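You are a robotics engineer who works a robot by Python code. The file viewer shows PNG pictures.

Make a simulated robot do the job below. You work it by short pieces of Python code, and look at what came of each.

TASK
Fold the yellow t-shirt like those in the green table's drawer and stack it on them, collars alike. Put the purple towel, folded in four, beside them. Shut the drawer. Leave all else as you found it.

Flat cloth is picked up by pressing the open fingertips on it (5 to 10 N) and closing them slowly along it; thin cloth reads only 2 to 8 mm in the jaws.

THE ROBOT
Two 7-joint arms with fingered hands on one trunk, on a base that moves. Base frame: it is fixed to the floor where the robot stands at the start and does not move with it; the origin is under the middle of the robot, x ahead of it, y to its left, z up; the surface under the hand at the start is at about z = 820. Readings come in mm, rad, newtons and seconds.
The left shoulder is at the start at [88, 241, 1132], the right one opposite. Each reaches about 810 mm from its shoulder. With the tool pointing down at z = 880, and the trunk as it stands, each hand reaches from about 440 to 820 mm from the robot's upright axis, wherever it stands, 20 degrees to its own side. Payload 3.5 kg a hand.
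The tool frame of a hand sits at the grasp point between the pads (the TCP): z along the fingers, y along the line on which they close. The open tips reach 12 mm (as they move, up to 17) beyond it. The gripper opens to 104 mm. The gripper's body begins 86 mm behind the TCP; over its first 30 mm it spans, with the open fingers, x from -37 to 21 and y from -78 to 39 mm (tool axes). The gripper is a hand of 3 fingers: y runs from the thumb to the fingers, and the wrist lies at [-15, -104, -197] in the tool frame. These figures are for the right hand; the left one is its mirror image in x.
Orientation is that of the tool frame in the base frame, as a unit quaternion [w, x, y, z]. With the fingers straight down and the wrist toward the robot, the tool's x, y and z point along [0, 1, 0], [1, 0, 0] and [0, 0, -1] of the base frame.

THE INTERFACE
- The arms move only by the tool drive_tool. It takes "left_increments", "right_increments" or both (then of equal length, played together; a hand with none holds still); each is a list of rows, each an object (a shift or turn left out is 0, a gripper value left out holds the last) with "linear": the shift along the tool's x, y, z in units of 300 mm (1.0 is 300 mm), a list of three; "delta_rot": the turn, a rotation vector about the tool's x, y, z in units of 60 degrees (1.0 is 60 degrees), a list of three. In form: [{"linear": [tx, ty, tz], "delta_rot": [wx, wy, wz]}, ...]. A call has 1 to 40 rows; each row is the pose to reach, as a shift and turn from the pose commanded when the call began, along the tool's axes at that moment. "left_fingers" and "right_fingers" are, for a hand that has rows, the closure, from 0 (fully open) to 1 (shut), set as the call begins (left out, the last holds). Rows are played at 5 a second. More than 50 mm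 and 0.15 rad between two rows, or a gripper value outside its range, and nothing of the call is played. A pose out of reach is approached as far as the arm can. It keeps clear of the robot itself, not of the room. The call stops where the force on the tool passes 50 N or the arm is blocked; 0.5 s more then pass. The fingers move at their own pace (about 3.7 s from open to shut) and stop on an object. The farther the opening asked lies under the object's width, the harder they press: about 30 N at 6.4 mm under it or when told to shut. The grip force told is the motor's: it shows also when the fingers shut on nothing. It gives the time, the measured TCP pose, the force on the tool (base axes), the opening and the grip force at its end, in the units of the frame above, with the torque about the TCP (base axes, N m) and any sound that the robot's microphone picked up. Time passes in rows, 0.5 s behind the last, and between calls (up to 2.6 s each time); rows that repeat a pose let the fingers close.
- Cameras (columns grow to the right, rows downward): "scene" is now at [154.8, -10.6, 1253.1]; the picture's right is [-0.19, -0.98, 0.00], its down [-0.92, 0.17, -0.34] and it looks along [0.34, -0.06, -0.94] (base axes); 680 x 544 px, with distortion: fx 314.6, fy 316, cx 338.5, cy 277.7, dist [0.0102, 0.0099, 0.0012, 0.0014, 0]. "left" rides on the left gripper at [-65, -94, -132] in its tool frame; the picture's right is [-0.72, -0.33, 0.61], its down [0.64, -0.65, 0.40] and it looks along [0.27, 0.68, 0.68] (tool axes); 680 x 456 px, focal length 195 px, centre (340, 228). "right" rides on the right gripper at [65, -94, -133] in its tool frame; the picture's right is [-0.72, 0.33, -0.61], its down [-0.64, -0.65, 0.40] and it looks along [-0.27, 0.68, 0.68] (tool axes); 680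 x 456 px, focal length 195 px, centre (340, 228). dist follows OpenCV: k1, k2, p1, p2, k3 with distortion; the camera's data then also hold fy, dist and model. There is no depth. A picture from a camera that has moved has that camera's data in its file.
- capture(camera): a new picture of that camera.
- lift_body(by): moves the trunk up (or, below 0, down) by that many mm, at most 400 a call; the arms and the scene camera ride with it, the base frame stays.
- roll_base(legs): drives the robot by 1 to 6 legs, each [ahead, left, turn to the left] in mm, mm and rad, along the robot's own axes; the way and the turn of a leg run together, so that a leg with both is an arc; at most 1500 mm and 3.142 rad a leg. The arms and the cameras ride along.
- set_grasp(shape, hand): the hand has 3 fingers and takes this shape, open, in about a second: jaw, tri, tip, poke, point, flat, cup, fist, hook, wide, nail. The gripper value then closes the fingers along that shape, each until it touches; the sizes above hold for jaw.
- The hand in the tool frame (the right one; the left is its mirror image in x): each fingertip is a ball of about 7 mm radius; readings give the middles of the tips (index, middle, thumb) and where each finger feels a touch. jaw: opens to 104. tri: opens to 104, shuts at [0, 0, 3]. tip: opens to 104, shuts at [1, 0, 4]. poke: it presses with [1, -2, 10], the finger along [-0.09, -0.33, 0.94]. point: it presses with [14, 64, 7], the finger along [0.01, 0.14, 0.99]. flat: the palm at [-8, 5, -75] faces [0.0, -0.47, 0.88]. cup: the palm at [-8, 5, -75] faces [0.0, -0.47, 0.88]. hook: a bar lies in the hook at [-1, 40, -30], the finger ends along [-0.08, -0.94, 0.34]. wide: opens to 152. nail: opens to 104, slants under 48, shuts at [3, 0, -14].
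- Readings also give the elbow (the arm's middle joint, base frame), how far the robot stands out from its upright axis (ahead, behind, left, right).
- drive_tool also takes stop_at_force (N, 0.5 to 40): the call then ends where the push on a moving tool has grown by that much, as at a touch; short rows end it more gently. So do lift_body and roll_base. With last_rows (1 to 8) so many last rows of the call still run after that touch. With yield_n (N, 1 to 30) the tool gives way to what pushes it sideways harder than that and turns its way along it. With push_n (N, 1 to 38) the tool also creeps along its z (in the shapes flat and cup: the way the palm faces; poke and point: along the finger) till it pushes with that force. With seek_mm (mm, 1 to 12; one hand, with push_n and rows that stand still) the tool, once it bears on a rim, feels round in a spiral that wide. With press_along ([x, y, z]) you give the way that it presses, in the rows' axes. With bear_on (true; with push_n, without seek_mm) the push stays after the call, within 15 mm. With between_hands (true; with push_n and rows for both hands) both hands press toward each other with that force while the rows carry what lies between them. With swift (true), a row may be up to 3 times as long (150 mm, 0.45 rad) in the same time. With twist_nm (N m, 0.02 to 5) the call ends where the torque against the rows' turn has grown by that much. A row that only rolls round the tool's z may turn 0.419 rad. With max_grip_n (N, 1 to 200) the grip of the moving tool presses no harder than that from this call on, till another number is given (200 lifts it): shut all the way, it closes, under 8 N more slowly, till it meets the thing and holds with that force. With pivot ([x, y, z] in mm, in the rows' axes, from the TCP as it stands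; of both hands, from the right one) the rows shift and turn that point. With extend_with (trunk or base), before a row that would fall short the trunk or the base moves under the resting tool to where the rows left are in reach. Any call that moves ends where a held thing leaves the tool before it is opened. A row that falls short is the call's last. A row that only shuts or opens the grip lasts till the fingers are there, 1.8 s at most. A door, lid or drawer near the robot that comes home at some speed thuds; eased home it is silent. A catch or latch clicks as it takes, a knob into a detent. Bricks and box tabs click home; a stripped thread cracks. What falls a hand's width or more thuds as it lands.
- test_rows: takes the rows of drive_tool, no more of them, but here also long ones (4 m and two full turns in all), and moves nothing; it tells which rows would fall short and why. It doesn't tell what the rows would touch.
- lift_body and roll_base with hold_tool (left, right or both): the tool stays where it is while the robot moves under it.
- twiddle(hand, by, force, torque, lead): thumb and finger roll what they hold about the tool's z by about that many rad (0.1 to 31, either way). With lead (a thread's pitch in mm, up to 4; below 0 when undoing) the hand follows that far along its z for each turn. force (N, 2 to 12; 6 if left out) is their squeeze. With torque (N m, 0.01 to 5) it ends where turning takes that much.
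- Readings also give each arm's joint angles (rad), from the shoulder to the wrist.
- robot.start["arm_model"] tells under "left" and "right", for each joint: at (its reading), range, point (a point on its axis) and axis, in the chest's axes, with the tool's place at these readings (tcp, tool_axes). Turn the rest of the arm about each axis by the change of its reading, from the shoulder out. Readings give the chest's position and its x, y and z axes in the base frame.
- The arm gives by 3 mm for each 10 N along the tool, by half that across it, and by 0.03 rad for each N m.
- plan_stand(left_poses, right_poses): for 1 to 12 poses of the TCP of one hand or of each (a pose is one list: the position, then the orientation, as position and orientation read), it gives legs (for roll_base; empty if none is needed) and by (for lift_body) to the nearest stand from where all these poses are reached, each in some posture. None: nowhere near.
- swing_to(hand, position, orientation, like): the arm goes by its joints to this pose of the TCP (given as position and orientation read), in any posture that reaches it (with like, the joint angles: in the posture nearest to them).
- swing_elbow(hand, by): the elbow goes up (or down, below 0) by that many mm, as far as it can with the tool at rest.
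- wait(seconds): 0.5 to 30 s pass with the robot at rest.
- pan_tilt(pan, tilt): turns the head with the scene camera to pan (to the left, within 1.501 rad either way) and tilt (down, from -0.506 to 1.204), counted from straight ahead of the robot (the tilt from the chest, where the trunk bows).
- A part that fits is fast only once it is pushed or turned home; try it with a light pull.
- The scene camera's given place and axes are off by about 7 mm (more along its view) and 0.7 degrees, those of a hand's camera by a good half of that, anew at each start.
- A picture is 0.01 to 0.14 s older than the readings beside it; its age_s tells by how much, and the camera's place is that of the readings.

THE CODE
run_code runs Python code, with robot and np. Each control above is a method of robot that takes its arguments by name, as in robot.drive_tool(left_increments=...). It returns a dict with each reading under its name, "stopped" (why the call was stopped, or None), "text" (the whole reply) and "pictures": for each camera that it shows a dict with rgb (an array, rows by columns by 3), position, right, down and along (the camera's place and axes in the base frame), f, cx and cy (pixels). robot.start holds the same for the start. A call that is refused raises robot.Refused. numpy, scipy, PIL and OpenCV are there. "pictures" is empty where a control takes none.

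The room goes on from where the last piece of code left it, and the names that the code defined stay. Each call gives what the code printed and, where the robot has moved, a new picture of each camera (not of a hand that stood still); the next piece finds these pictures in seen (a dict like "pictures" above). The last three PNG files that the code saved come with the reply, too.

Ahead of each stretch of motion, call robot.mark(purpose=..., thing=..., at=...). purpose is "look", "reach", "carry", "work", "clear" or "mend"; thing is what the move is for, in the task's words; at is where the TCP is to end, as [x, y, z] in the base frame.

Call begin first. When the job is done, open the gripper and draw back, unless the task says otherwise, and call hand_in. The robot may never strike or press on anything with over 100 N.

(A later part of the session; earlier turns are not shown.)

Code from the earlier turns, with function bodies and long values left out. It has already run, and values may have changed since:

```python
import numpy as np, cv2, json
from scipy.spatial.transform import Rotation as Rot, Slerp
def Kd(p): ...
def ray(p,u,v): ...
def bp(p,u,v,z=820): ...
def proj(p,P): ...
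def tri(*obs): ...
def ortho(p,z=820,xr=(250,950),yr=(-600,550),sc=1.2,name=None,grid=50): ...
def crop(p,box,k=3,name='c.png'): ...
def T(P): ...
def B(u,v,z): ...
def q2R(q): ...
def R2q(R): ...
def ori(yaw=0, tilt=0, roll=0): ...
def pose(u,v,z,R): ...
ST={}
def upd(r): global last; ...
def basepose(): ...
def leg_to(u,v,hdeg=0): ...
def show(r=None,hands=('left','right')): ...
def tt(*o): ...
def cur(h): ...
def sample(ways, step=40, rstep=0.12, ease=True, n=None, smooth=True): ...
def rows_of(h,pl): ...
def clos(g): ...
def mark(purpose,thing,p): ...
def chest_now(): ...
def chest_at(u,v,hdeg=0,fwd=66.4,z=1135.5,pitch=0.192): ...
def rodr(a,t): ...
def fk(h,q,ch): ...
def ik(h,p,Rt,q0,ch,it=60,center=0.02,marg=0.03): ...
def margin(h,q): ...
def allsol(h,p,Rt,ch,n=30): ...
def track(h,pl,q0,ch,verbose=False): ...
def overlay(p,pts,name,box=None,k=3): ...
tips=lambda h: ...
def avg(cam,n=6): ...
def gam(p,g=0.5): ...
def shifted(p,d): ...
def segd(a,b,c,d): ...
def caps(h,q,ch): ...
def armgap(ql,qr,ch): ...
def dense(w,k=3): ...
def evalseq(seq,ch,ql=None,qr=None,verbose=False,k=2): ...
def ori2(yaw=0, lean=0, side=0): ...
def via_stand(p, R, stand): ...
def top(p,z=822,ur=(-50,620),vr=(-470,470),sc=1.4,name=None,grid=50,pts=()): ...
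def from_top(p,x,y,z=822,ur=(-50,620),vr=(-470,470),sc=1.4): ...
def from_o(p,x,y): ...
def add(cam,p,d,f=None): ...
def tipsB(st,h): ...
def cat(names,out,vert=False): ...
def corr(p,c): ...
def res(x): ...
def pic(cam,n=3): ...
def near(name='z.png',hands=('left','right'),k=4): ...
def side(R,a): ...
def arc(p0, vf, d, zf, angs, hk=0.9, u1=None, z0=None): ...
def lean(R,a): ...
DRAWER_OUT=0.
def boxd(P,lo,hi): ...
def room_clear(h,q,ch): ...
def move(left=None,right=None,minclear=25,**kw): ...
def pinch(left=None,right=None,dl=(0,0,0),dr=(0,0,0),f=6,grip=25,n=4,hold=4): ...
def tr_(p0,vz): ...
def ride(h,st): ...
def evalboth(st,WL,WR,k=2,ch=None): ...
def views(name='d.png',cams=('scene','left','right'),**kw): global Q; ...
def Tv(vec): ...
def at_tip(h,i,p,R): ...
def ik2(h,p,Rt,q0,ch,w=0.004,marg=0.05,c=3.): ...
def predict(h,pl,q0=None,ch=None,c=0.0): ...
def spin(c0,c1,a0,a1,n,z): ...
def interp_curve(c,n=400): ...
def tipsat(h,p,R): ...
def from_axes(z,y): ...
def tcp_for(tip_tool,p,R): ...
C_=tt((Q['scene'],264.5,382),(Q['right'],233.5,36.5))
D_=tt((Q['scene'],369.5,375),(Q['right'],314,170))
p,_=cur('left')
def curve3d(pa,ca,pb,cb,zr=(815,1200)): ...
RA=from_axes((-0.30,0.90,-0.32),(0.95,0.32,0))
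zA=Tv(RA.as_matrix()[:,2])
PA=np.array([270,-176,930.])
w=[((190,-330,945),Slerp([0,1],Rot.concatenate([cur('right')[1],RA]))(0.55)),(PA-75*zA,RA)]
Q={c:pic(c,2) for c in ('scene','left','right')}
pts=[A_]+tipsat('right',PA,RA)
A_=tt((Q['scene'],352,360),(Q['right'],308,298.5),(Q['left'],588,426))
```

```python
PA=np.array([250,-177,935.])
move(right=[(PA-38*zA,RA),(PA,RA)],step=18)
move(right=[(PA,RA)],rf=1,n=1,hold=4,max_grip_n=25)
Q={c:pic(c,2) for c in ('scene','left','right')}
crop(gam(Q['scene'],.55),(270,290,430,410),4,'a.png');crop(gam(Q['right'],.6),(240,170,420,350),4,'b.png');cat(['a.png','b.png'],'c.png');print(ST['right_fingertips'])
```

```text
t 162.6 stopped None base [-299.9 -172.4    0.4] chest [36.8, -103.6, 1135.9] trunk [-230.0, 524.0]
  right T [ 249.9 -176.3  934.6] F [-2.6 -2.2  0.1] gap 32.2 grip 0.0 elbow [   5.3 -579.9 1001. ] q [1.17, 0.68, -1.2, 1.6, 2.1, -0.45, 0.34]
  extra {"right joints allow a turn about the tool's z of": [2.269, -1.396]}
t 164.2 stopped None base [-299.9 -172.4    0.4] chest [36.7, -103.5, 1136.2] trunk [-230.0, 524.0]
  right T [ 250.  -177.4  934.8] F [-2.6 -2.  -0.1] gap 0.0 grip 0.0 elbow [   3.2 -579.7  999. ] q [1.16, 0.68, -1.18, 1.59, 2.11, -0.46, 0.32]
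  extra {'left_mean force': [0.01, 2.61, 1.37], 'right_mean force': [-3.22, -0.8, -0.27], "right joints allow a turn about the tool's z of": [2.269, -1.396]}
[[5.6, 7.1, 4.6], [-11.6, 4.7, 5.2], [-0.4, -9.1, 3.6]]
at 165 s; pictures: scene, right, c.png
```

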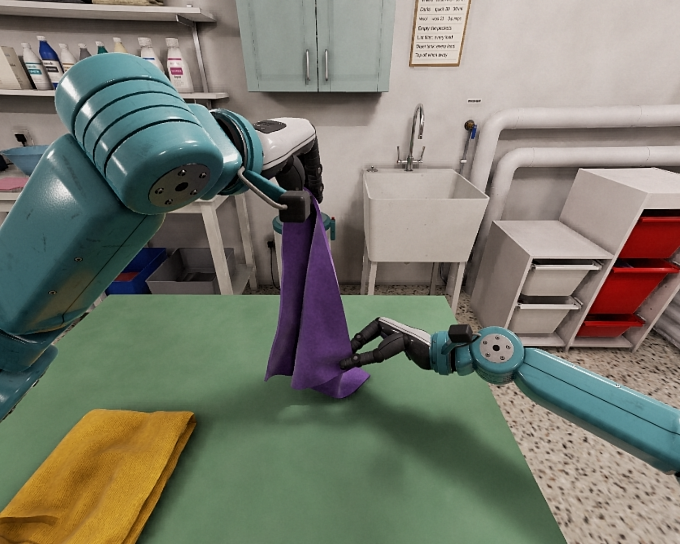

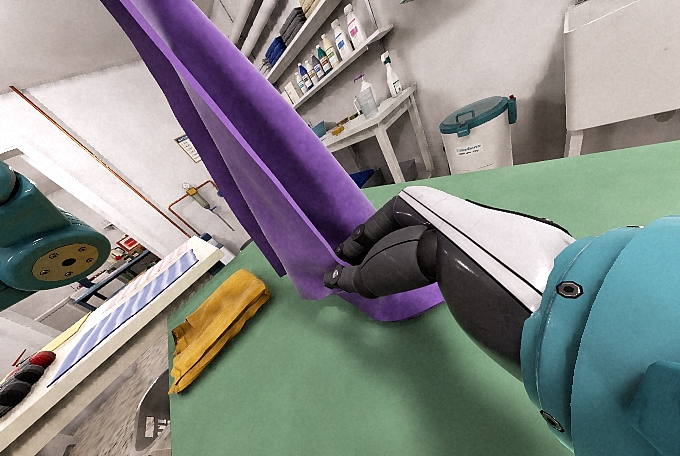

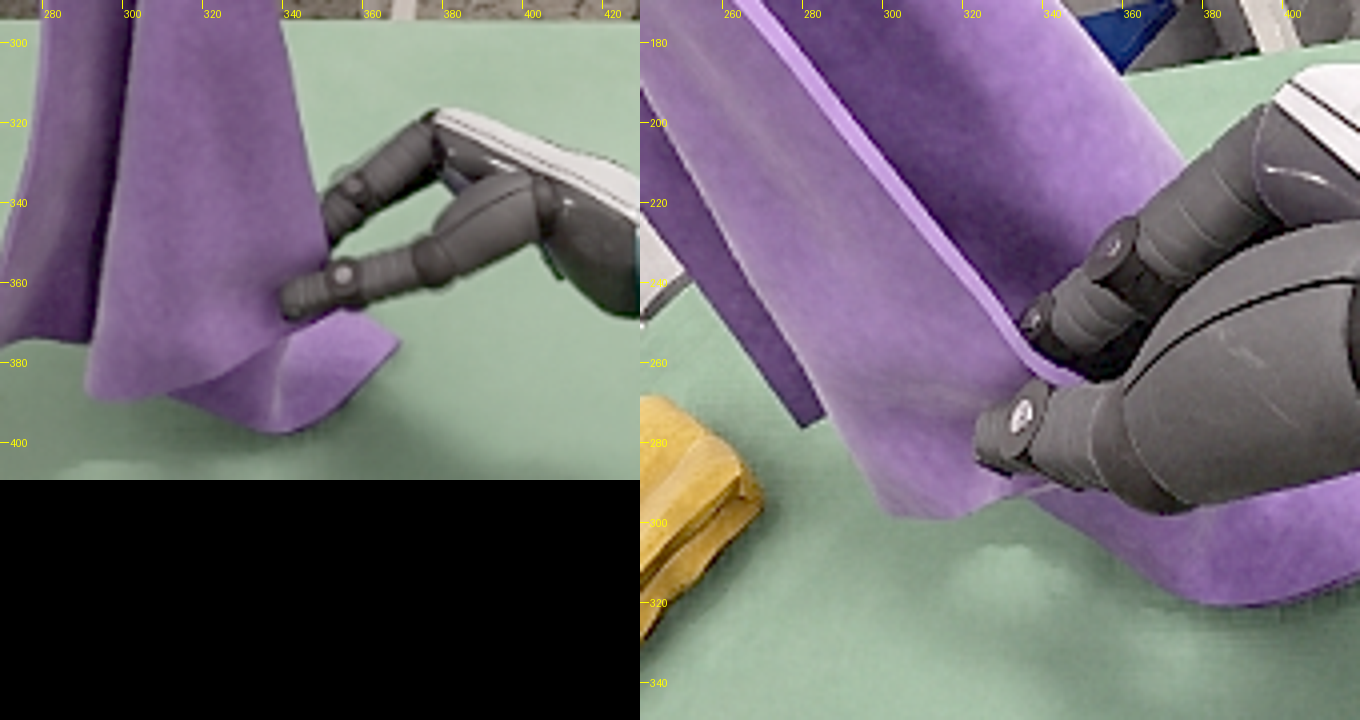

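```python
pl_,Rl_=cur('left');pr_,Rr_=cur('right');d0=pr_-pl_;print(d0,np.linalg.norm(d0))
RlT=ori(-8,32);RrT=side(ori(8,32),12);Lend=np.array([200,-72,1150.])
th0=np.arctan2(-d0[1],-d0[2]);wl=[];wr=[]
for t in np.linspace(0,1,6)[1:]:
    Lp=pl_+(Lend-pl_)*t;th=th0+(np.pi/2-th0)*t;rad=250 if t<1 else 256
    wl.append((Lp,Slerp([0,1],Rot.concatenate([Rl_,RlT]))(t)));wr.append((Lp+[d0[0]*(1-t),-rad*np.sin(th),-rad*np.cos(th)],Slerp([0,1],Rot.concatenate([Rr_,RrT]))(t)))
mark("work","purple towel, spreading it",wr[-1][0])
move(left=wl,right=wr,test=True,step=28)
move(left=wl,right=wr,step=28,rf=1)
```

```text
[ -31.7  -45.4 -255.4] 261.3366794003476
  predict left clear 215 upper/green err 0 q [1.91, 0.66, -1.17, 2.36, 0.78, -1.72, 1.35] elbow [  38.2  236.1 1180. ]
  predict right clear 120 fore/green err 0 q [1.82, 1.01, -1.09, 2.45, 0.84, -1.43, 1.42] elbow [ -29.4 -652.8 1156.7]
TEST 12 rows: every row is in reach
left fingertips at the last pose, as now bent (base frame): [[472.0, -177.0, 1147.0], [481.0, -161.0, 1147.0], [468.0, -165.0, 1141.0]]
right fingertips at the last pose, as now bent (base frame): [[385.0, -404.0, 1149.0], [380.0, -420.0, 1144.0], [374.0, -406.0, 1142.0]]
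t 168.2 stopped None base [-299.9 -172.4    0.4] chest [36.7, -103.7, 1136.1] trunk [-230.0, 524.0]
  left T [ 200.2  -72.2 1149.5] F [-0.7  1.5  0.8] gap 0.0 grip 25.2 elbow [  62.4  196.7 1105. ] q [1.59, 0.5, -0.84, 2.36, 0.61, -1.92, 1.1]
  right T [ 199.6 -328.9 1149.8] F [0.1 1.3 0.2] gap 0.0 grip 25.0 elbow [ -44.8 -659.8 1181. ] q [2.01, 1.06, -1.3, 2.46, 0.85, -1.34, 1.49]
  extra {"left joints allow a turn about the tool's z of": [4.189, -1.571], "right joints allow a turn about the tool's z of": [1.571, -4.189]}
at 168 s; pictures: scene, right, left
```

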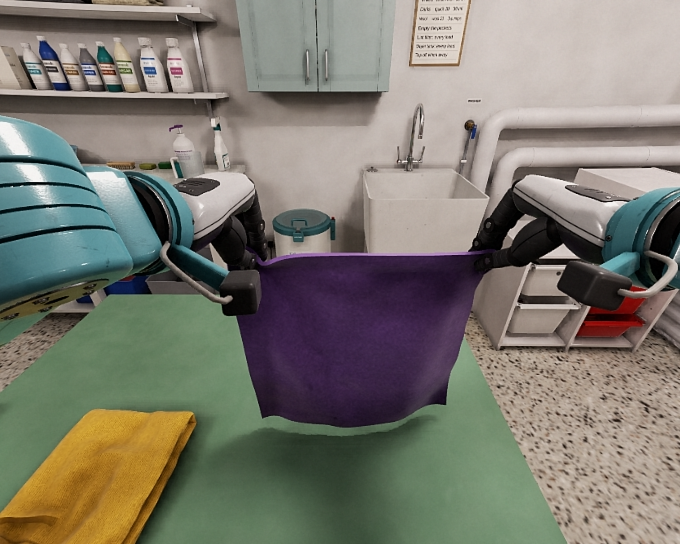

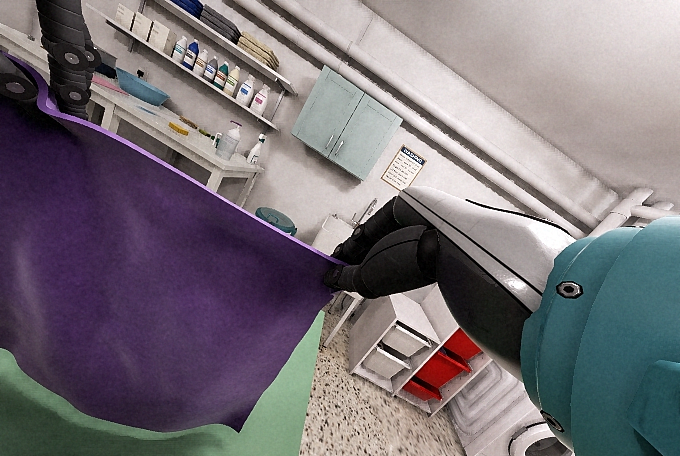

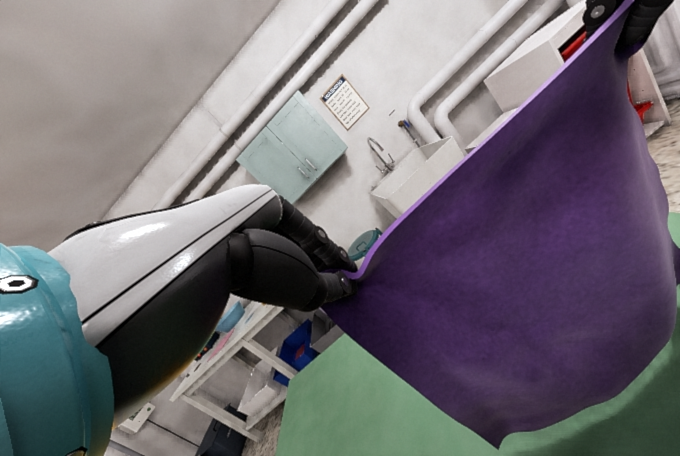

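```python
def pmask(p):
    hsv=cv2.cvtColor(p['rgb'],cv2.COLOR_RGB2HSV);return ((hsv[...,0]>125)&(hsv[...,0]<155)&(hsv[...,1]>60)).astype(np.uint8)
for i in range(3):
    Q={c:pic(c,1) for c in ('scene','left','right')}
    m=pmask(Q['scene']);ys,xs=np.nonzero(m[380:,:]);ys+=380
    a=(ys-xs*0.6).argmax();b=(ys+xs*1.2).argmax();print((xs[a],ys[a]),(xs[b],ys[b]))
    for c in((xs[a],ys[a]),(xs[b],ys[b])):
        o,r_=ray(Q['scene'],*c);o=T(o);r_=Tv(r_);print('   ',o+r_*(205-o[0])/r_[0])
crop(gam(Q['scene'],.6),(210,230,510,450),3,'a.png');crop(gam(Q['left'],.6),(440,330,680,456),2,'b.png');crop(gam(Q['right'],.6),(60,330,300,456),2,'c.png');cat(['b.png','c.png'],'e.png',True);cat(['a.png','e.png'],'f.png')
```

```text
(np.int64(261), np.int64(426)) (np.int64(447), np.int64(408))
    [205.  -38.5 824.4]
    [ 205.  -340.4  875.2]
(np.int64(261), np.int64(426)) (np.int64(449), np.int64(411))
    [205.  -38.5 824.4]
    [ 205.  -344.9  867.8]
(np.int64(261), np.int64(428)) (np.int64(447), np.int64(406))
    [205.  -37.8 818.9]
    [ 205.  -339.6  880.1]
at 172 s; pictures: f.png
```

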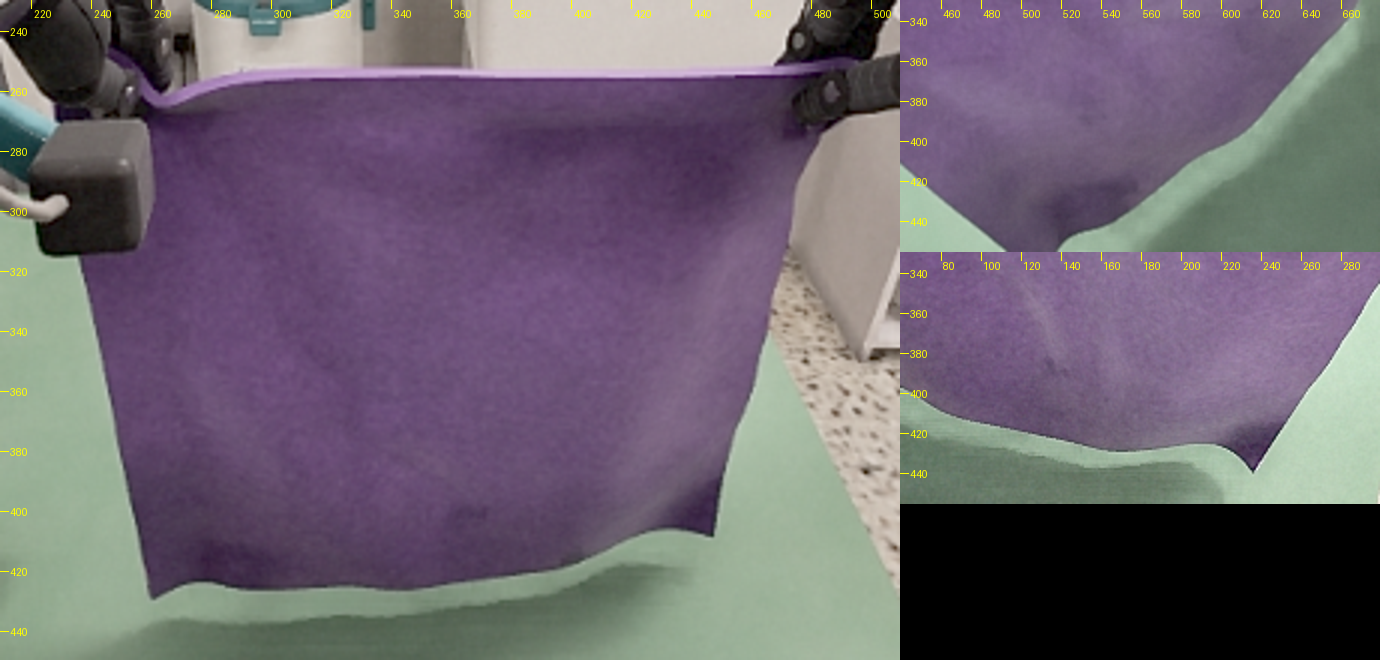

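```python
upd(robot.pan_tilt(pan=0,tilt=0.85))
def both(path,vl=-72,vr=-329,Rl=None,Rr=None):
    return dict(left=[((u,vl,z),Rl) for u,z in path],right=[((u,vr,z),Rr) for u,z in path])
mark("work","purple towel, first fold",(385,-329,972))
move(**both([(240,1118),(305,1055),(385,972)]),step=26)
views(z=823,vr=(-420,40),ur=(130,450),sc=1.0)
```

```text
t 176.7 stopped None base [-299.9 -172.4    0.4] chest [37.0, -103.7, 1135.1] trunk [-230.0, 524.0]
  left T [384.7 -71.5 972. ] F [-1.5  2.   1.4] gap 0.0 grip 24.7 elbow [  41.2  195.9 1018. ] q [1.29, 0.51, -1.09, 1.73, 0.21, -1.11, 1.03]
  right T [ 386.  -329.   972.1] F [0.  1.6 0.7] gap 0.0 grip 24.8 elbow [  16.4 -607.8 1086. ] q [1.56, 0.81, -1.49, 1.78, 0.27, -0.79, 1.51]
  extra {"left joints allow a turn about the tool's z of": [0.873, -2.443], "right joints allow a turn about the tool's z of": [2.793, -3.142]}
at 177 s; pictures: scene, right, left, d.png
```

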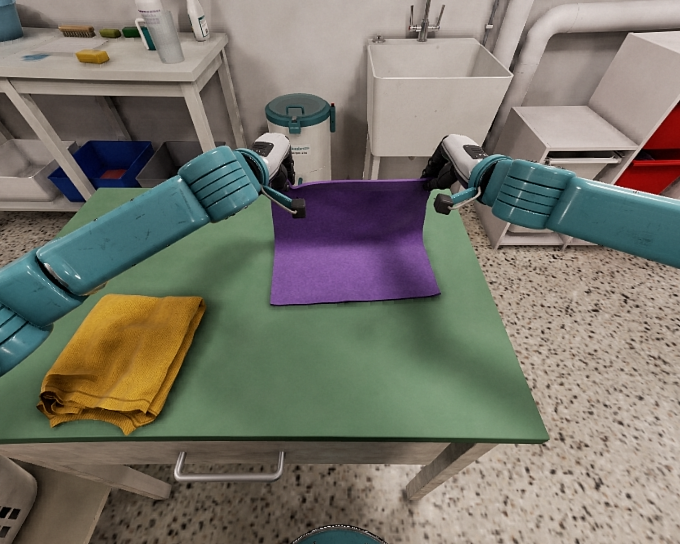

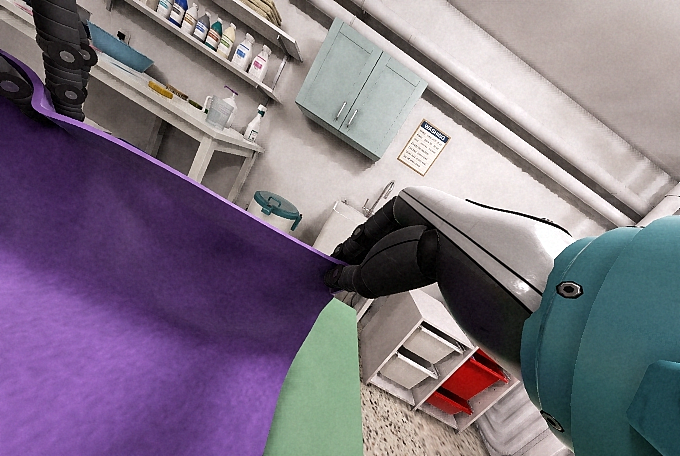

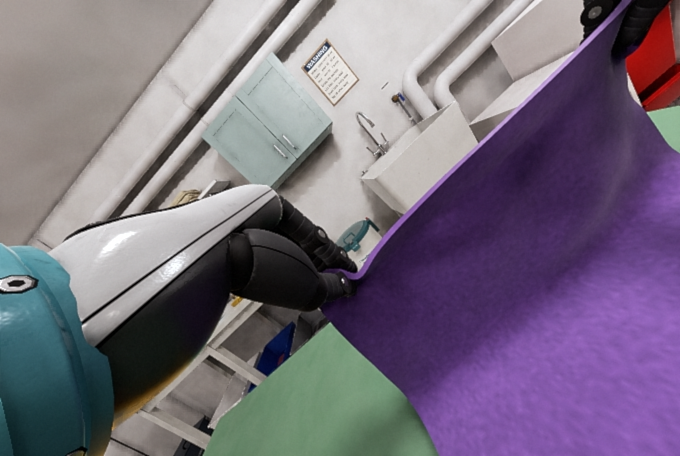

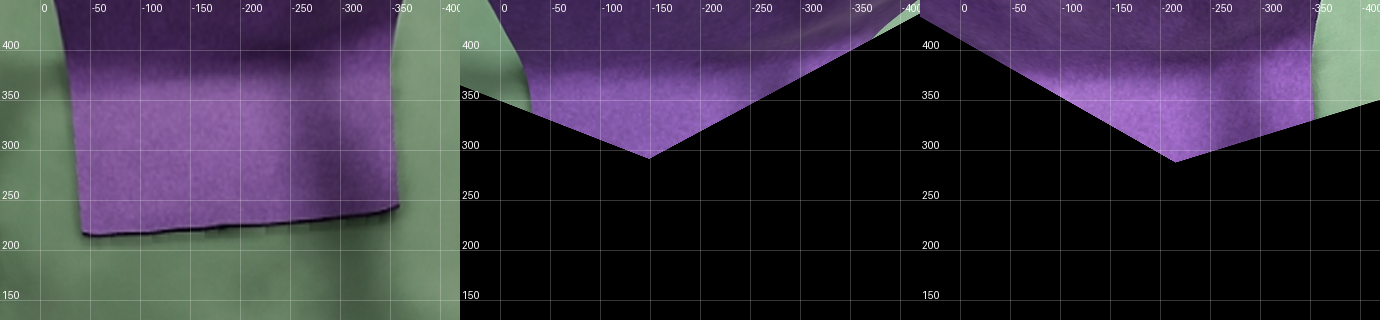

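```python
Rl3=ori(-3,42);Rr3=side(ori(13,42),8)
wl=[((332,-68,955),ori(-6,36)),((277,-72,908),ori(-4,40)),((246,-75,855),Rl3)]
wr=[((345,-328,955),side(ori(10,36),11)),((293,-332,908),side(ori(12,40),9)),((263,-335,855),Rr3)]
mark("work","purple towel, first fold",wr[-1][0])
move(left=wl,right=wr,step=22)
views(z=826,vr=(-420,40),ur=(130,450),sc=1.0);near()
crop(gam(Q['scene'],.6),(230,215,480,325),5,'a.png')
```

```text
t 179.9 stopped None base [-299.9 -172.4    0.4] chest [36.9, -103.6, 1135.4] trunk [-230.0, 524.0]
  left T [246.8 -73.9 855.2] F [-1.8  1.6  1.2] gap 0.0 grip 25.1 elbow [-48.4 218.8 924. ] q [0.83, 0.6, -1.28, 2.1, -0.56, -1.3, 1.4]
  right T [ 262.  -335.3  855.5] F [0.3 2.8 1.2] gap 0.0 grip 25.0 elbow [ -59.2 -645.  1011. ] q [1.08, 0.98, -1.54, 2.09, -0.6, -0.92, 1.91]
  extra {"left joints allow a turn about the tool's z of": [1.92, -1.745], "right joints allow a turn about the tool's z of": [2.094, -5.411]}
at 180 s; pictures: scene, right, left, d.png, z.png, a.png
```

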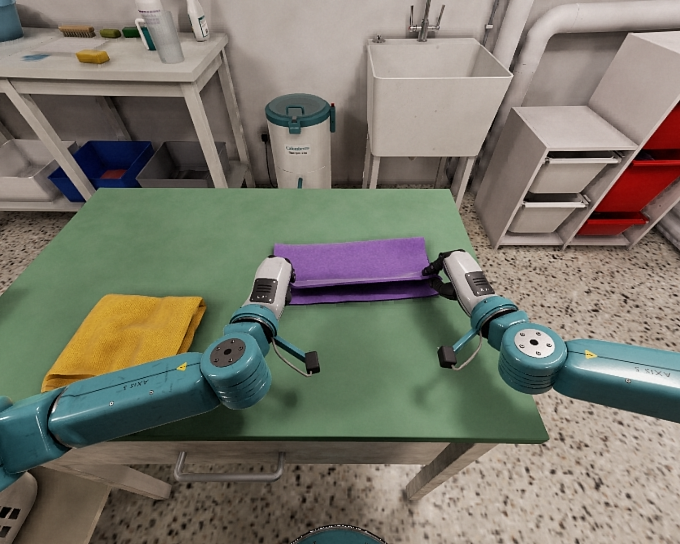

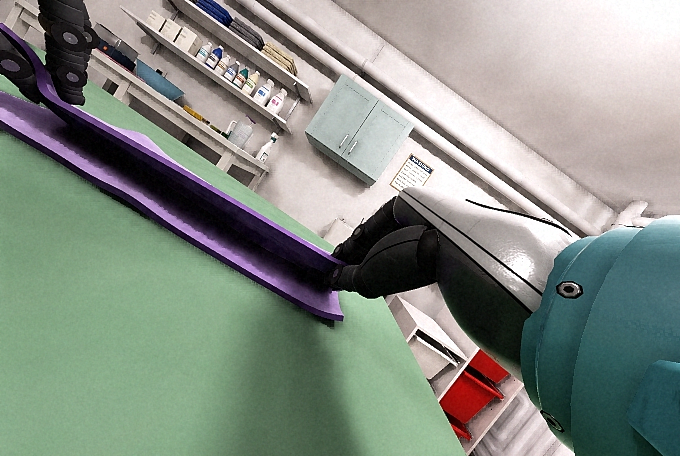

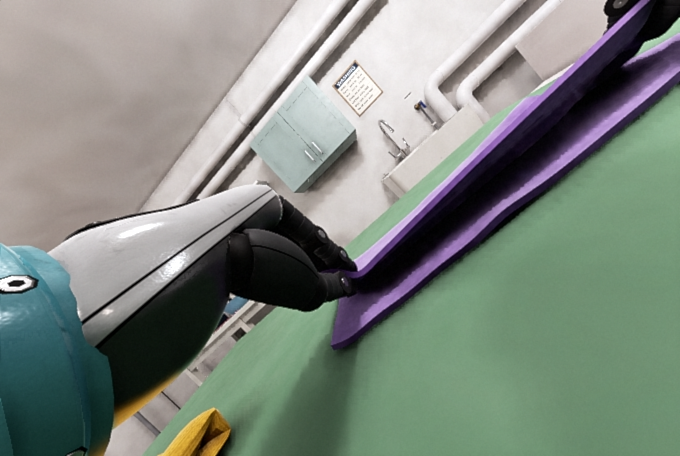

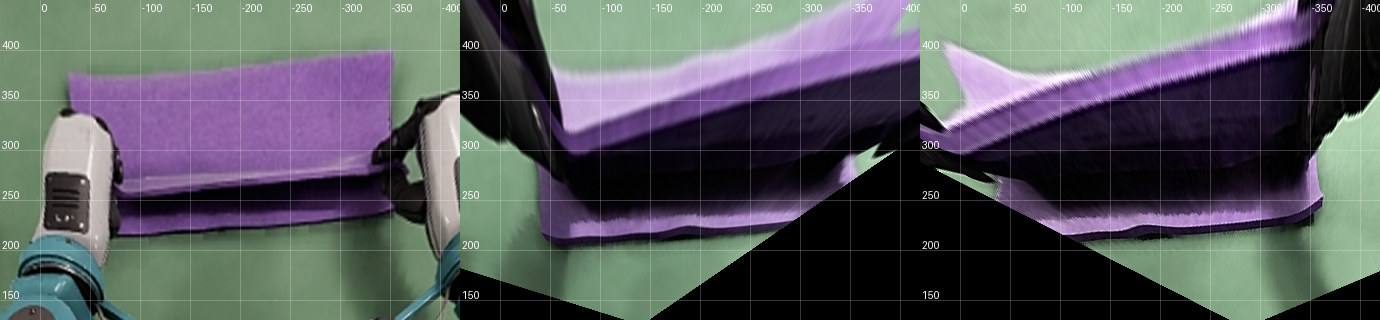

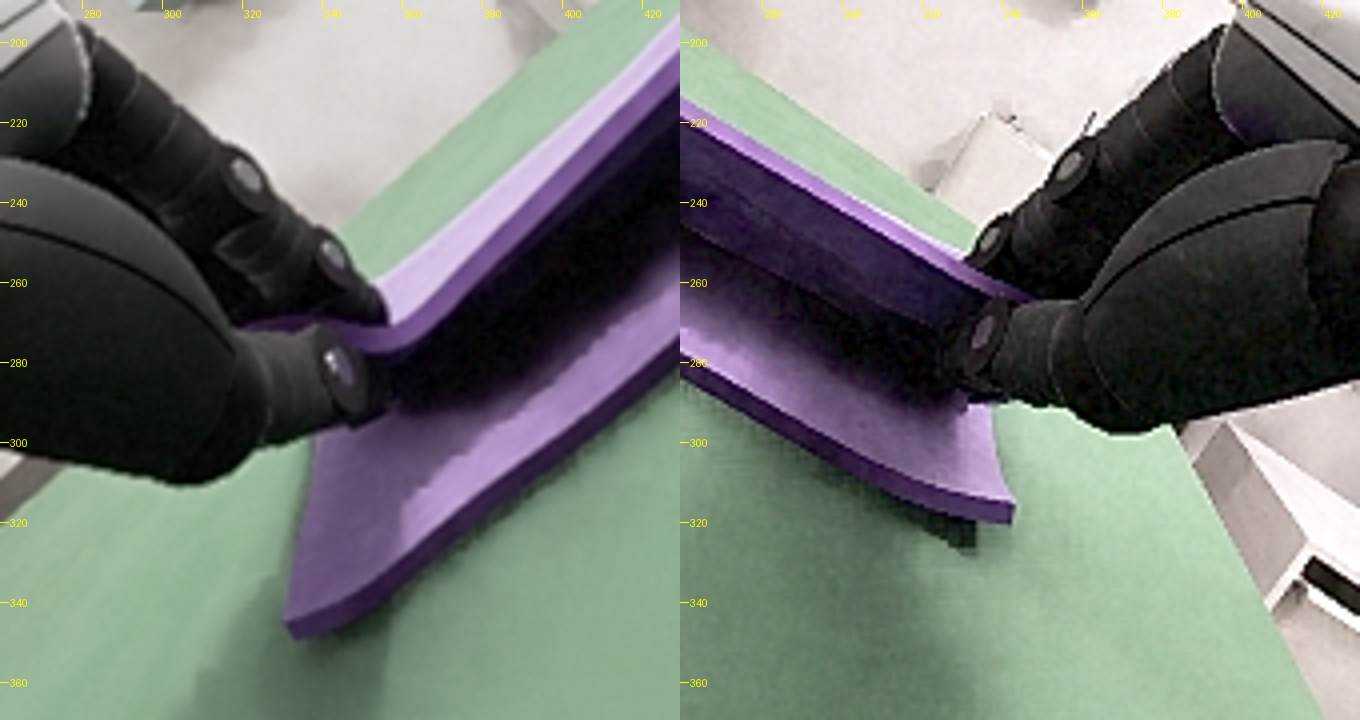

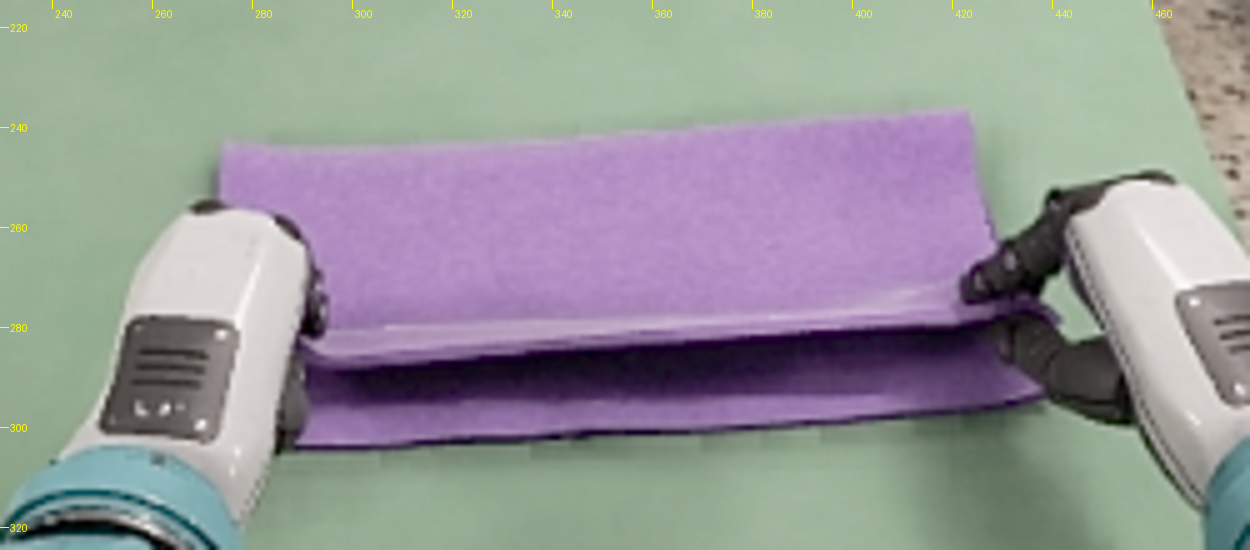

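```python
top_e=curve3d(Q['scene'],[(300,286),(330,284),(370,281),(410,278)],Q['left'],[(358,275),(380,254),(430,207),(520,116),(600,45)],zr=(820,900))
print('corner A');o,r_=ray(Q['scene'],441.5,278);print([T(o+r_*(z-o[2])/r_[2]) for z in (855,862,870)])
print('C',T(bp(Q['left'],332,345,824)),'D',tt((Q['right'],342.5,316),(Q['scene'],440,293)))
print('bottom',[T(bp(Q['scene'],*uv,824)) for uv in [(300,303),(330,302),(370,300),(410,297)]])
import inspect
def room_clear(h,q,ch):
    x,R,pts,_=fk(h,q,ch);sg=1 if h=='right' else -1;t=np.linspace(0,1,8)[:,None]
    parts={'upper':(pts[1],pts[3],62),'fore':(pts[3],pts[5],55),'wrist':(pts[5],x+R@[0,-55,-140],45),'cam':(x+R@[65*sg,-94,-133],x+R@[20*sg,-80,-160],24)}
    boxes={'white':([-1100,445,780],[240,1250,900]),'pile':([-1000,470,780],[-520,900,1030]),'green':([-3,-455,795],[595,460,821])};boxes.update(EXTRA)
    if DRAWER_OUT>0:
        d=DRAWER_OUT
        boxes.update(front=([-d-2,-332,632],[-d+18,332,797]),sideL=([-d,298,640],[0,315,790]),sideR=([-d,-315,640],[0,-298,790]))
    best=(1e9,'')
    for n,(a,b,r) in parts.items():
        P=T(a+(b-a)*t)
        for bn,(lo,hi) in boxes.items():
            d=boxd(P,lo,hi).min()-r
            if d<best[0]:best=(d,n+'/'+bn)
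    return best
EXTRA={'shirt':([10,80,820],[228,260,850])};print(room_clear('left',ST['left_joint angles'],chest_now()))
```

```text
(300, 286) [239.1 -97.7 848.1] 0.1
(330, 284) [ 241.6 -152.3  851. ] 0.4
(370, 281) [ 242.9 -224.4  858.4] 0.4
(410, 278) [ 250.7 -297.3  858.2] 2.0
corner A
[array([ 253.9, -355.5,  855. ]), array([ 247.7, -352.5,  862. ]), array([ 240.7, -349.1,  870. ])]
[ 236.9 -355.8  832.5] [1.1, 1.1]
C [220.8 -39.8 824. ] D [ 236.9 -355.8  832.5]
bottom [array([218.8, -97.3, 824. ]), array([ 221.4, -152.2,  824. ]), array([ 226.4, -226. ,  824. ]), array([ 233.9, -300.6,  824. ])]
(np.float64(25.37791706363329), 'fore/shirt')
at 180 s; pictures: none, as the robot has not moved
```

```python
Rl4=ori(-3,38);Rr4=side(ori(13,38),8)
move(left=[((236,-75,851),Rl4)],right=[((254,-337,851),Rr4)],n=2,minclear=15)
mark("clear","purple towel",(200,-345,900))
move(left=[(None,None)],right=[(None,None)],n=1,lf=clos(20),rf=clos(20),minclear=15,quiet=True)
move(left=[((208,-72,853),ori(-4,34)),((190,-45,890),ori(-10,20)),((190,30,950),ori(-20,5))],right=[((226,-343,853),side(ori(13,34),8)),((212,-350,890),ori(0,20)),((250,-300,935),ori(-20,5))],step=22,minclear=15)
views(z=830,vr=(-420,40),ur=(130,450),sc=1.0)
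crop(gam(Q['scene'],.6),(230,215,480,325),5,'a.png')
```

```text
predict left clear 27 fore/shirt err 0 q [0.82, 0.6, -1.26, 2.13, -0.48, -1.35, 1.36] elbow [-48.2 217.7 922.7]
t 180.7 stopped None base [-299.9 -172.4    0.4] chest [36.8, -103.6, 1135.4] trunk [-230.0, 524.0]
  left T [236.1 -75.1 850.7] F [-0.9  0.6  1.1] gap 0.0 grip 25.1 elbow [-47.6 216.9 922. ] q [0.82, 0.6, -1.26, 2.13, -0.49, -1.35, 1.36]
  right T [ 254.4 -336.5  851.6] F [0.3 3.  1.1] gap 0.0 grip 24.9 elbow [ -60.4 -647.6 1017. ] q [1.1, 1.0, -1.55, 2.12, -0.51, -0.91, 1.86]
  extra {"left joints allow a turn about the tool's z of": [1.92, -1.745], "right joints allow a turn about the tool's z of": [1.92, -5.411]}
  predict left clear 28 fore/shirt err 0 q [0.82, 0.59, -1.26, 2.13, -0.49, -1.35, 1.36] elbow [-48.7 216.8 921.7]
  predict left clear 33 upper/shirt err 0 q [1.2, 1.02, -0.9, 2.29, 0.96, -1.36, 0.78] elbow [ -52.6  316.5 1053. ]
t 184.5 stopped None base [-299.9 -172.4    0.4] chest [36.6, -103.7, 1135.9] trunk [-230.0, 524.0]
  left T [190.3  29.7 950.4] F [ 0.5  0.3 -0.1] gap 19.2 grip 0.0 elbow [ -52.6  317.  1053. ] q [1.2, 1.02, -0.9, 2.29, 0.95, -1.36, 0.78]
  right T [ 249.9 -300.2  934.3] F [ 0.2 -0.   0.1] gap 22.0 grip 0.1 elbow [  58.6 -537.5 1074. ] q [1.52, 0.53, -1.33, 1.97, 0.68, -1.84, 1.58]
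  extra {"left joints allow a turn about the tool's z of": [3.665, -2.094], "right joints allow a turn about the tool's z of": [1.92, -4.014]}
at 185 s; pictures: scene, right, left, d.png, a.png
```

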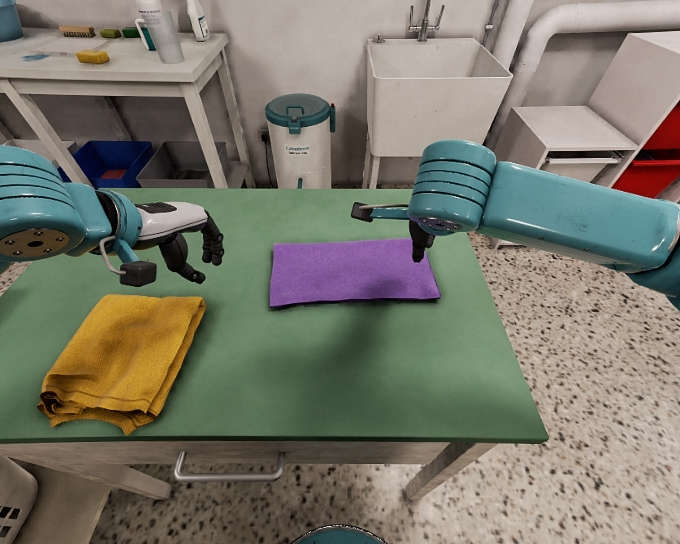

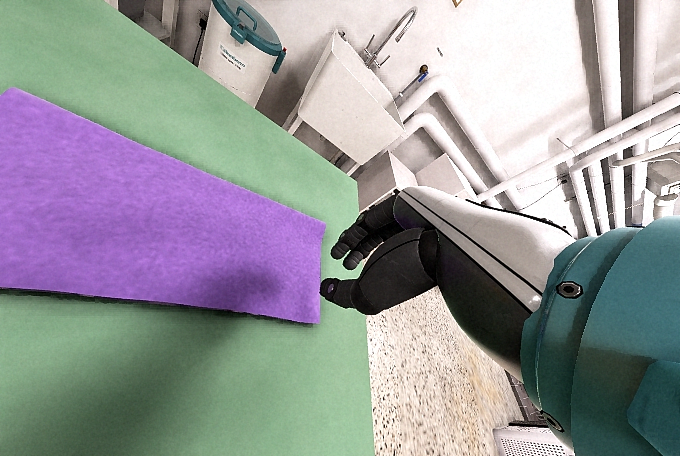

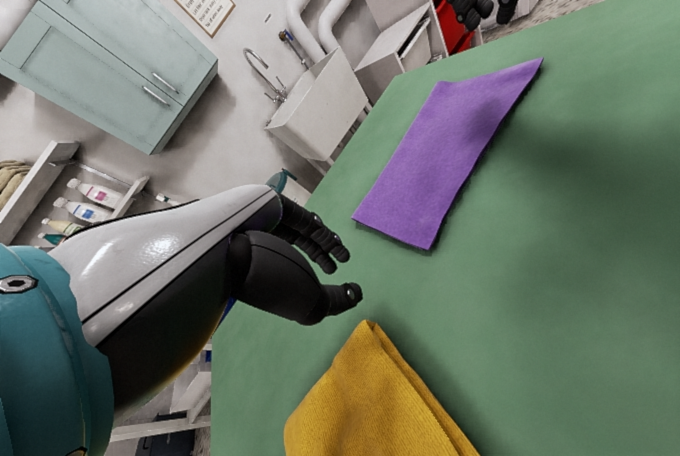

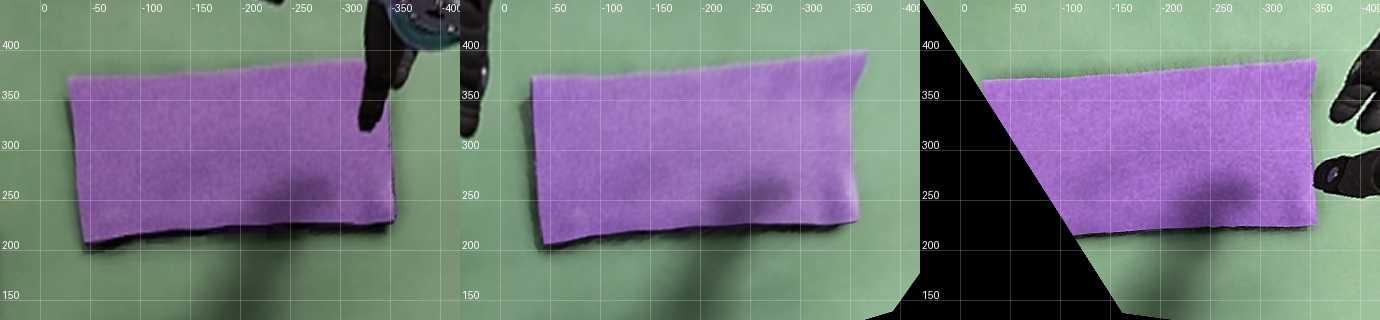

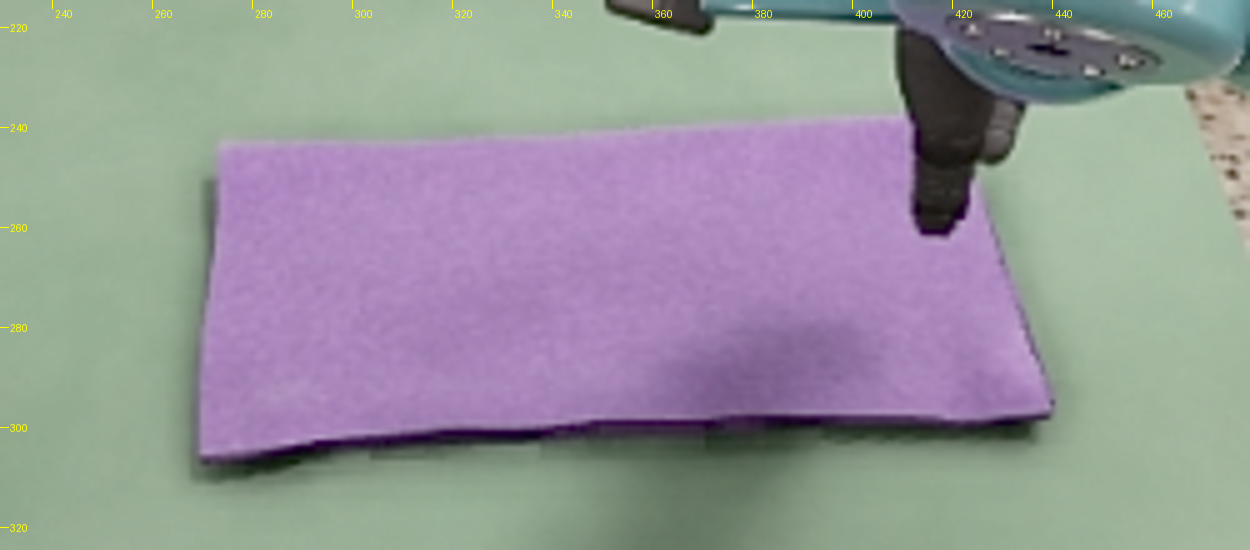

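```python
c0=np.array([298,-190.]);c1=np.array([95,-344.])
mark("reach","purple towel",(298,-190,838))
move(right=[((290,-230,905),ori(45,2)),((298,-190,870),ori(94,1)),((298,-190,845),ori(94,1))],left=[((190,110,960),ori(-20,5)),(None,None),(None,None)],rf=clos(95),step=25)
move(right=[(None,None)],n=1,hold=8,push_n=4)
p,_=cur('right')
mark("work","purple towel, sliding it to the edge",(95,-344,p[2]))
move(right=spin(c0,c1,94,90,2,p[2]),step=20,push_n=4)
views(z=830,vr=(-560,-120),ur=(-30,300),sc=1.05)
```

```text
t 188.9 stopped None base [-299.9 -172.4    0.4] chest [36.6, -103.5, 1136.4] trunk [-230.0, 524.0]
  left T [189.9 110.3 959.7] F [-0.4  0.3 -0.1] gap 19.2 grip 0.2 elbow [-115.7  354.6 1087. ] q [1.13, 1.29, -0.81, 2.22, 1.17, -1.16, 0.56]
  right T [ 298.4 -189.7  844.9] F [-0.5  0.   0.6] gap 96.1 grip 0.1 elbow [  79.5 -440.1 1048. ] q [1.44, 0.19, -1.22, 0.87, 1.74, -1.24, -1.11]
  extra {"left joints allow a turn about the tool's z of": [3.491, -2.269], "right joints allow a turn about the tool's z of": [2.967, -0.175]}
t 191.3 stopped None base [-300.  -172.3    0.4] chest [36.3, -103.4, 1136.4] trunk [-230.0, 524.0]
  right T [ 298.  -189.3  837.8] F [-0.3  0.5  4. ] gap 96.1 grip 0.1 elbow [  79.3 -437.  1045. ] q [1.44, 0.18, -1.22, 0.86, 1.73, -1.24, -1.12]
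  extra {'left_mean force': [-0.29, 0.37, -0.08], 'right_mean force': [-0.18, 0.23, 1.99], "right joints allow a turn about the tool's z of": [2.967, -0.175]}
t 194.7 stopped None base [-299.9 -172.4    0.4] chest [36.5, -103.4, 1136.4] trunk [-230.0, 524.0]
  right T [  95.9 -343.5  837.1] F [1.6 0.9 4.4] gap 93.3 grip 0.0 elbow [ -71.2 -663.7 1041. ] q [1.11, 1.08, -1.15, 2.1, 1.65, -1.05, -0.73]
  extra {"right joints allow a turn about the tool's z of": [1.222, -2.967]}
at 195 s; pictures: scene, right, left, d.png
```

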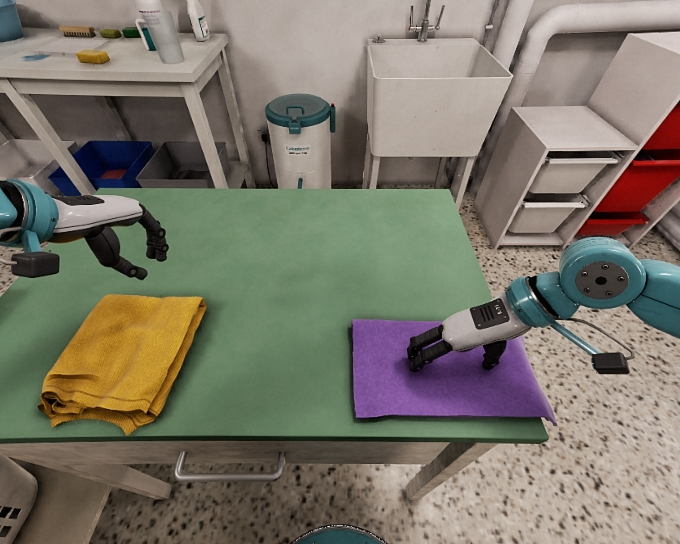

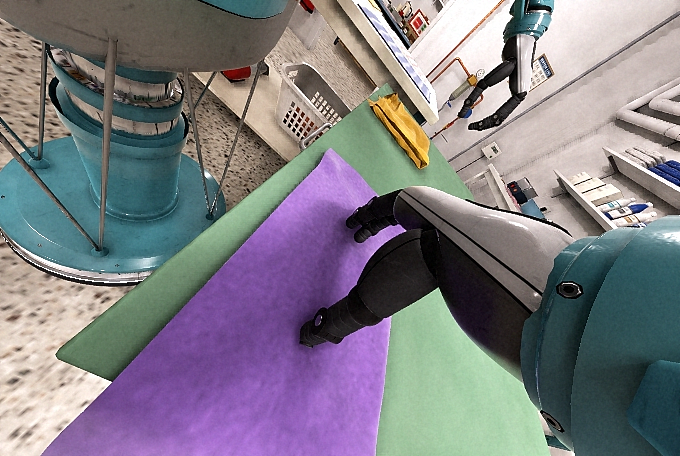

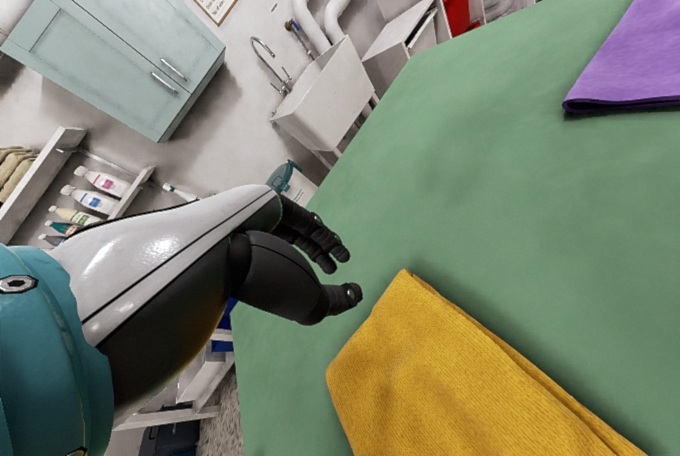

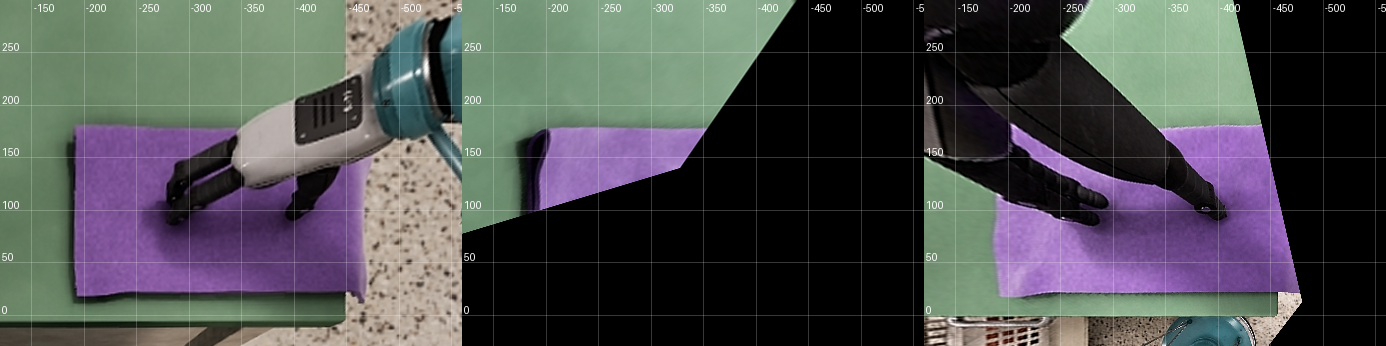

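```python
RS=ori(90,75)
mark("reach","purple towel, short end",(100,-472,826))
w=[((97,-352,872),None),((100,-470,900),ori(90,35)),((100,-555,815),RS)]
move(right=w,test=True)
move(right=w[:1],n=2,quiet=True)
move(right=w[1:],rf=clos(65),step=30)
Q={c:pic(c,2) for c in ('scene','left','right')}
crop(gam(Q['right'],.6),(200,130,460,400),3,'a.png');crop(gam(Q['scene'],.6),(480,300,680,500),3,'b.png');cat(['a.png','b.png'],'c.png')
```

```text
predict right clear 135 wrist/green err 35 q [0.52, 0.87, -0.52, 0.75, 2.85, -2.0, -1.99] elbow [-119.9 -632.5  947.1]
TEST 13 rows: right hand would fall short: row 12, 13 (row 12: joint 5, 6 at its end (1 is at the shoulder); short by 25.0 mm and 0.122 rad; the last pose is in reach with the trunk moved by -100.0 mm; with extend_with the robot looks for a place from which the rows are in reach)
right fingertips at the last pose, as now bent (base frame): [[202.0, -565.0, 871.0], [218.0, -569.0, 865.0], [197.0, -593.0, 759.0]]
Traceback (most recent call last):
  File "code92", line 7, in <module>
    move(right=w[1:],rf=clos(65),step=30)
    ~~~~^^^^^^^^^^^^^^^^^^^^^^^^^^^^^^^^^
  File "code41", line 35, in move
    if 'short' in t['text'] and not kw.pop('force',False): raise RuntimeError(t['text'][:400])
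                                                           ^^^^^^^^^^^^^^^^^^^^^^^^^^^^^^^^^^^
RuntimeError: right hand would fall short: row 11, 12 (row 11: joint 5, 6 at its end (1 is at the shoulder); short by 26.0 mm and 0.122 rad; the last pose is in reach with the trunk moved by -100.0 mm; with extend_with the robot looks for a place from which the rows are in reach)
right fingertips at the last pose, as now bent (base frame): [[205.0, -564.0, 866.0], [220.0, -570.0, 866.0], [198.0, -592.0, 761.0]]
at 196 s; pictures: scene, right
```

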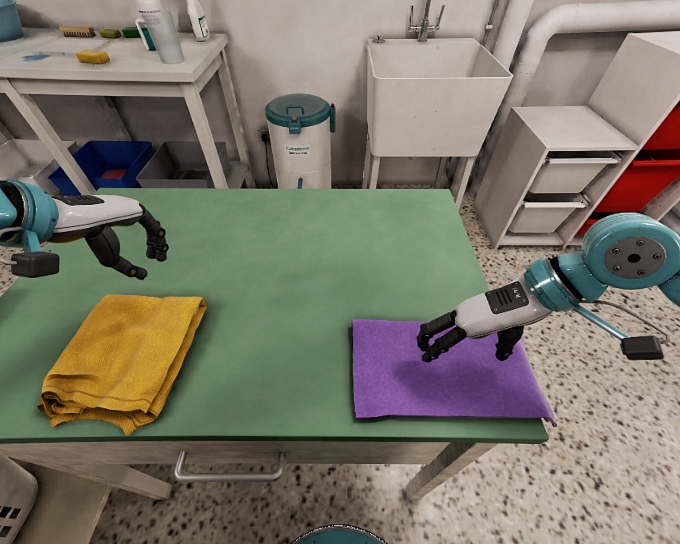

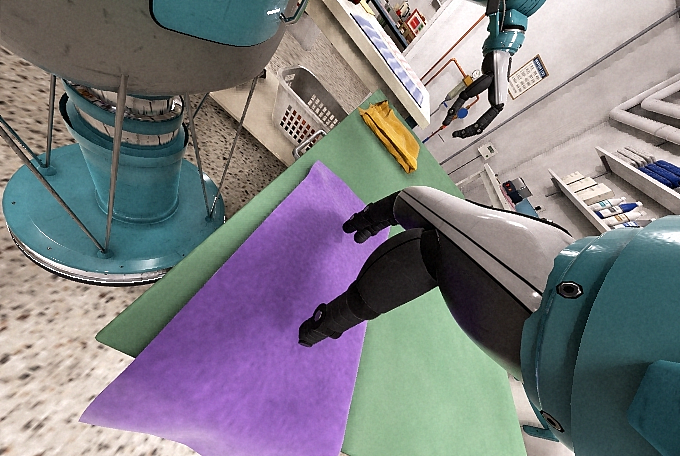

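```python
for st in [(-300,-300,0),(-300,-360,0),(-300,-420,0),(-300,-400,10)]:
  for tl_ in (65,75):
    RS=ori(90,tl_)
    W=[ride('right',st),((100,-555,815),RS),((100,-462,811),RS),((100,-472,826),RS),((100,-440,900),ori(90,45)),((100,-347,935),ori(90,5)),((100,-222,850),ori(90,-35)),((100,-170,880),ori(90,-25))]
    pl=dense(W,3);ch=chest_at(*st);q=np.array(ST['right_joint angles']);mm=9;ee=0
    for p,R in pl:
        q,e,er,el=ik2('right',p,R,q,ch,w=0.01,marg=0.01,c=1);mm=min(mm,margin('right',q));ee=max(ee,e)
    print(st,tl_,'err %.0f marg %.2f'%(ee,mm),predict('right',pl,ch=ch)[0])
```

```text
(-300, -300, 0) 65 err 0 marg 0.22 (np.float64(112.12782077760778), 'wrist/green')
(-300, -300, 0) 75 err 0 marg 0.13 (np.float64(111.46606076517986), 'wrist/green')
(-300, -360, 0) 65 err 3 marg 0.01 (np.float64(112.12813736708483), 'wrist/green')
(-300, -360, 0) 75 err 3 marg 0.01 (np.float64(111.4671379279886), 'wrist/green')
(-300, -420, 0) 65 err 41 marg 0.01 (np.float64(112.12849751172519), 'wrist/green')
(-300, -420, 0) 75 err 41 marg 0.01 (np.float64(111.46788395254205), 'wrist/green')
(-300, -400, 10) 65 err 0 marg 0.10 (np.float64(112.12857034177193), 'wrist/green')
(-300, -400, 10) 75 err 0 marg 0.10 (np.float64(111.46763282489997), 'wrist/green')
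at 196 s; pictures: none, as the robot has not moved
```

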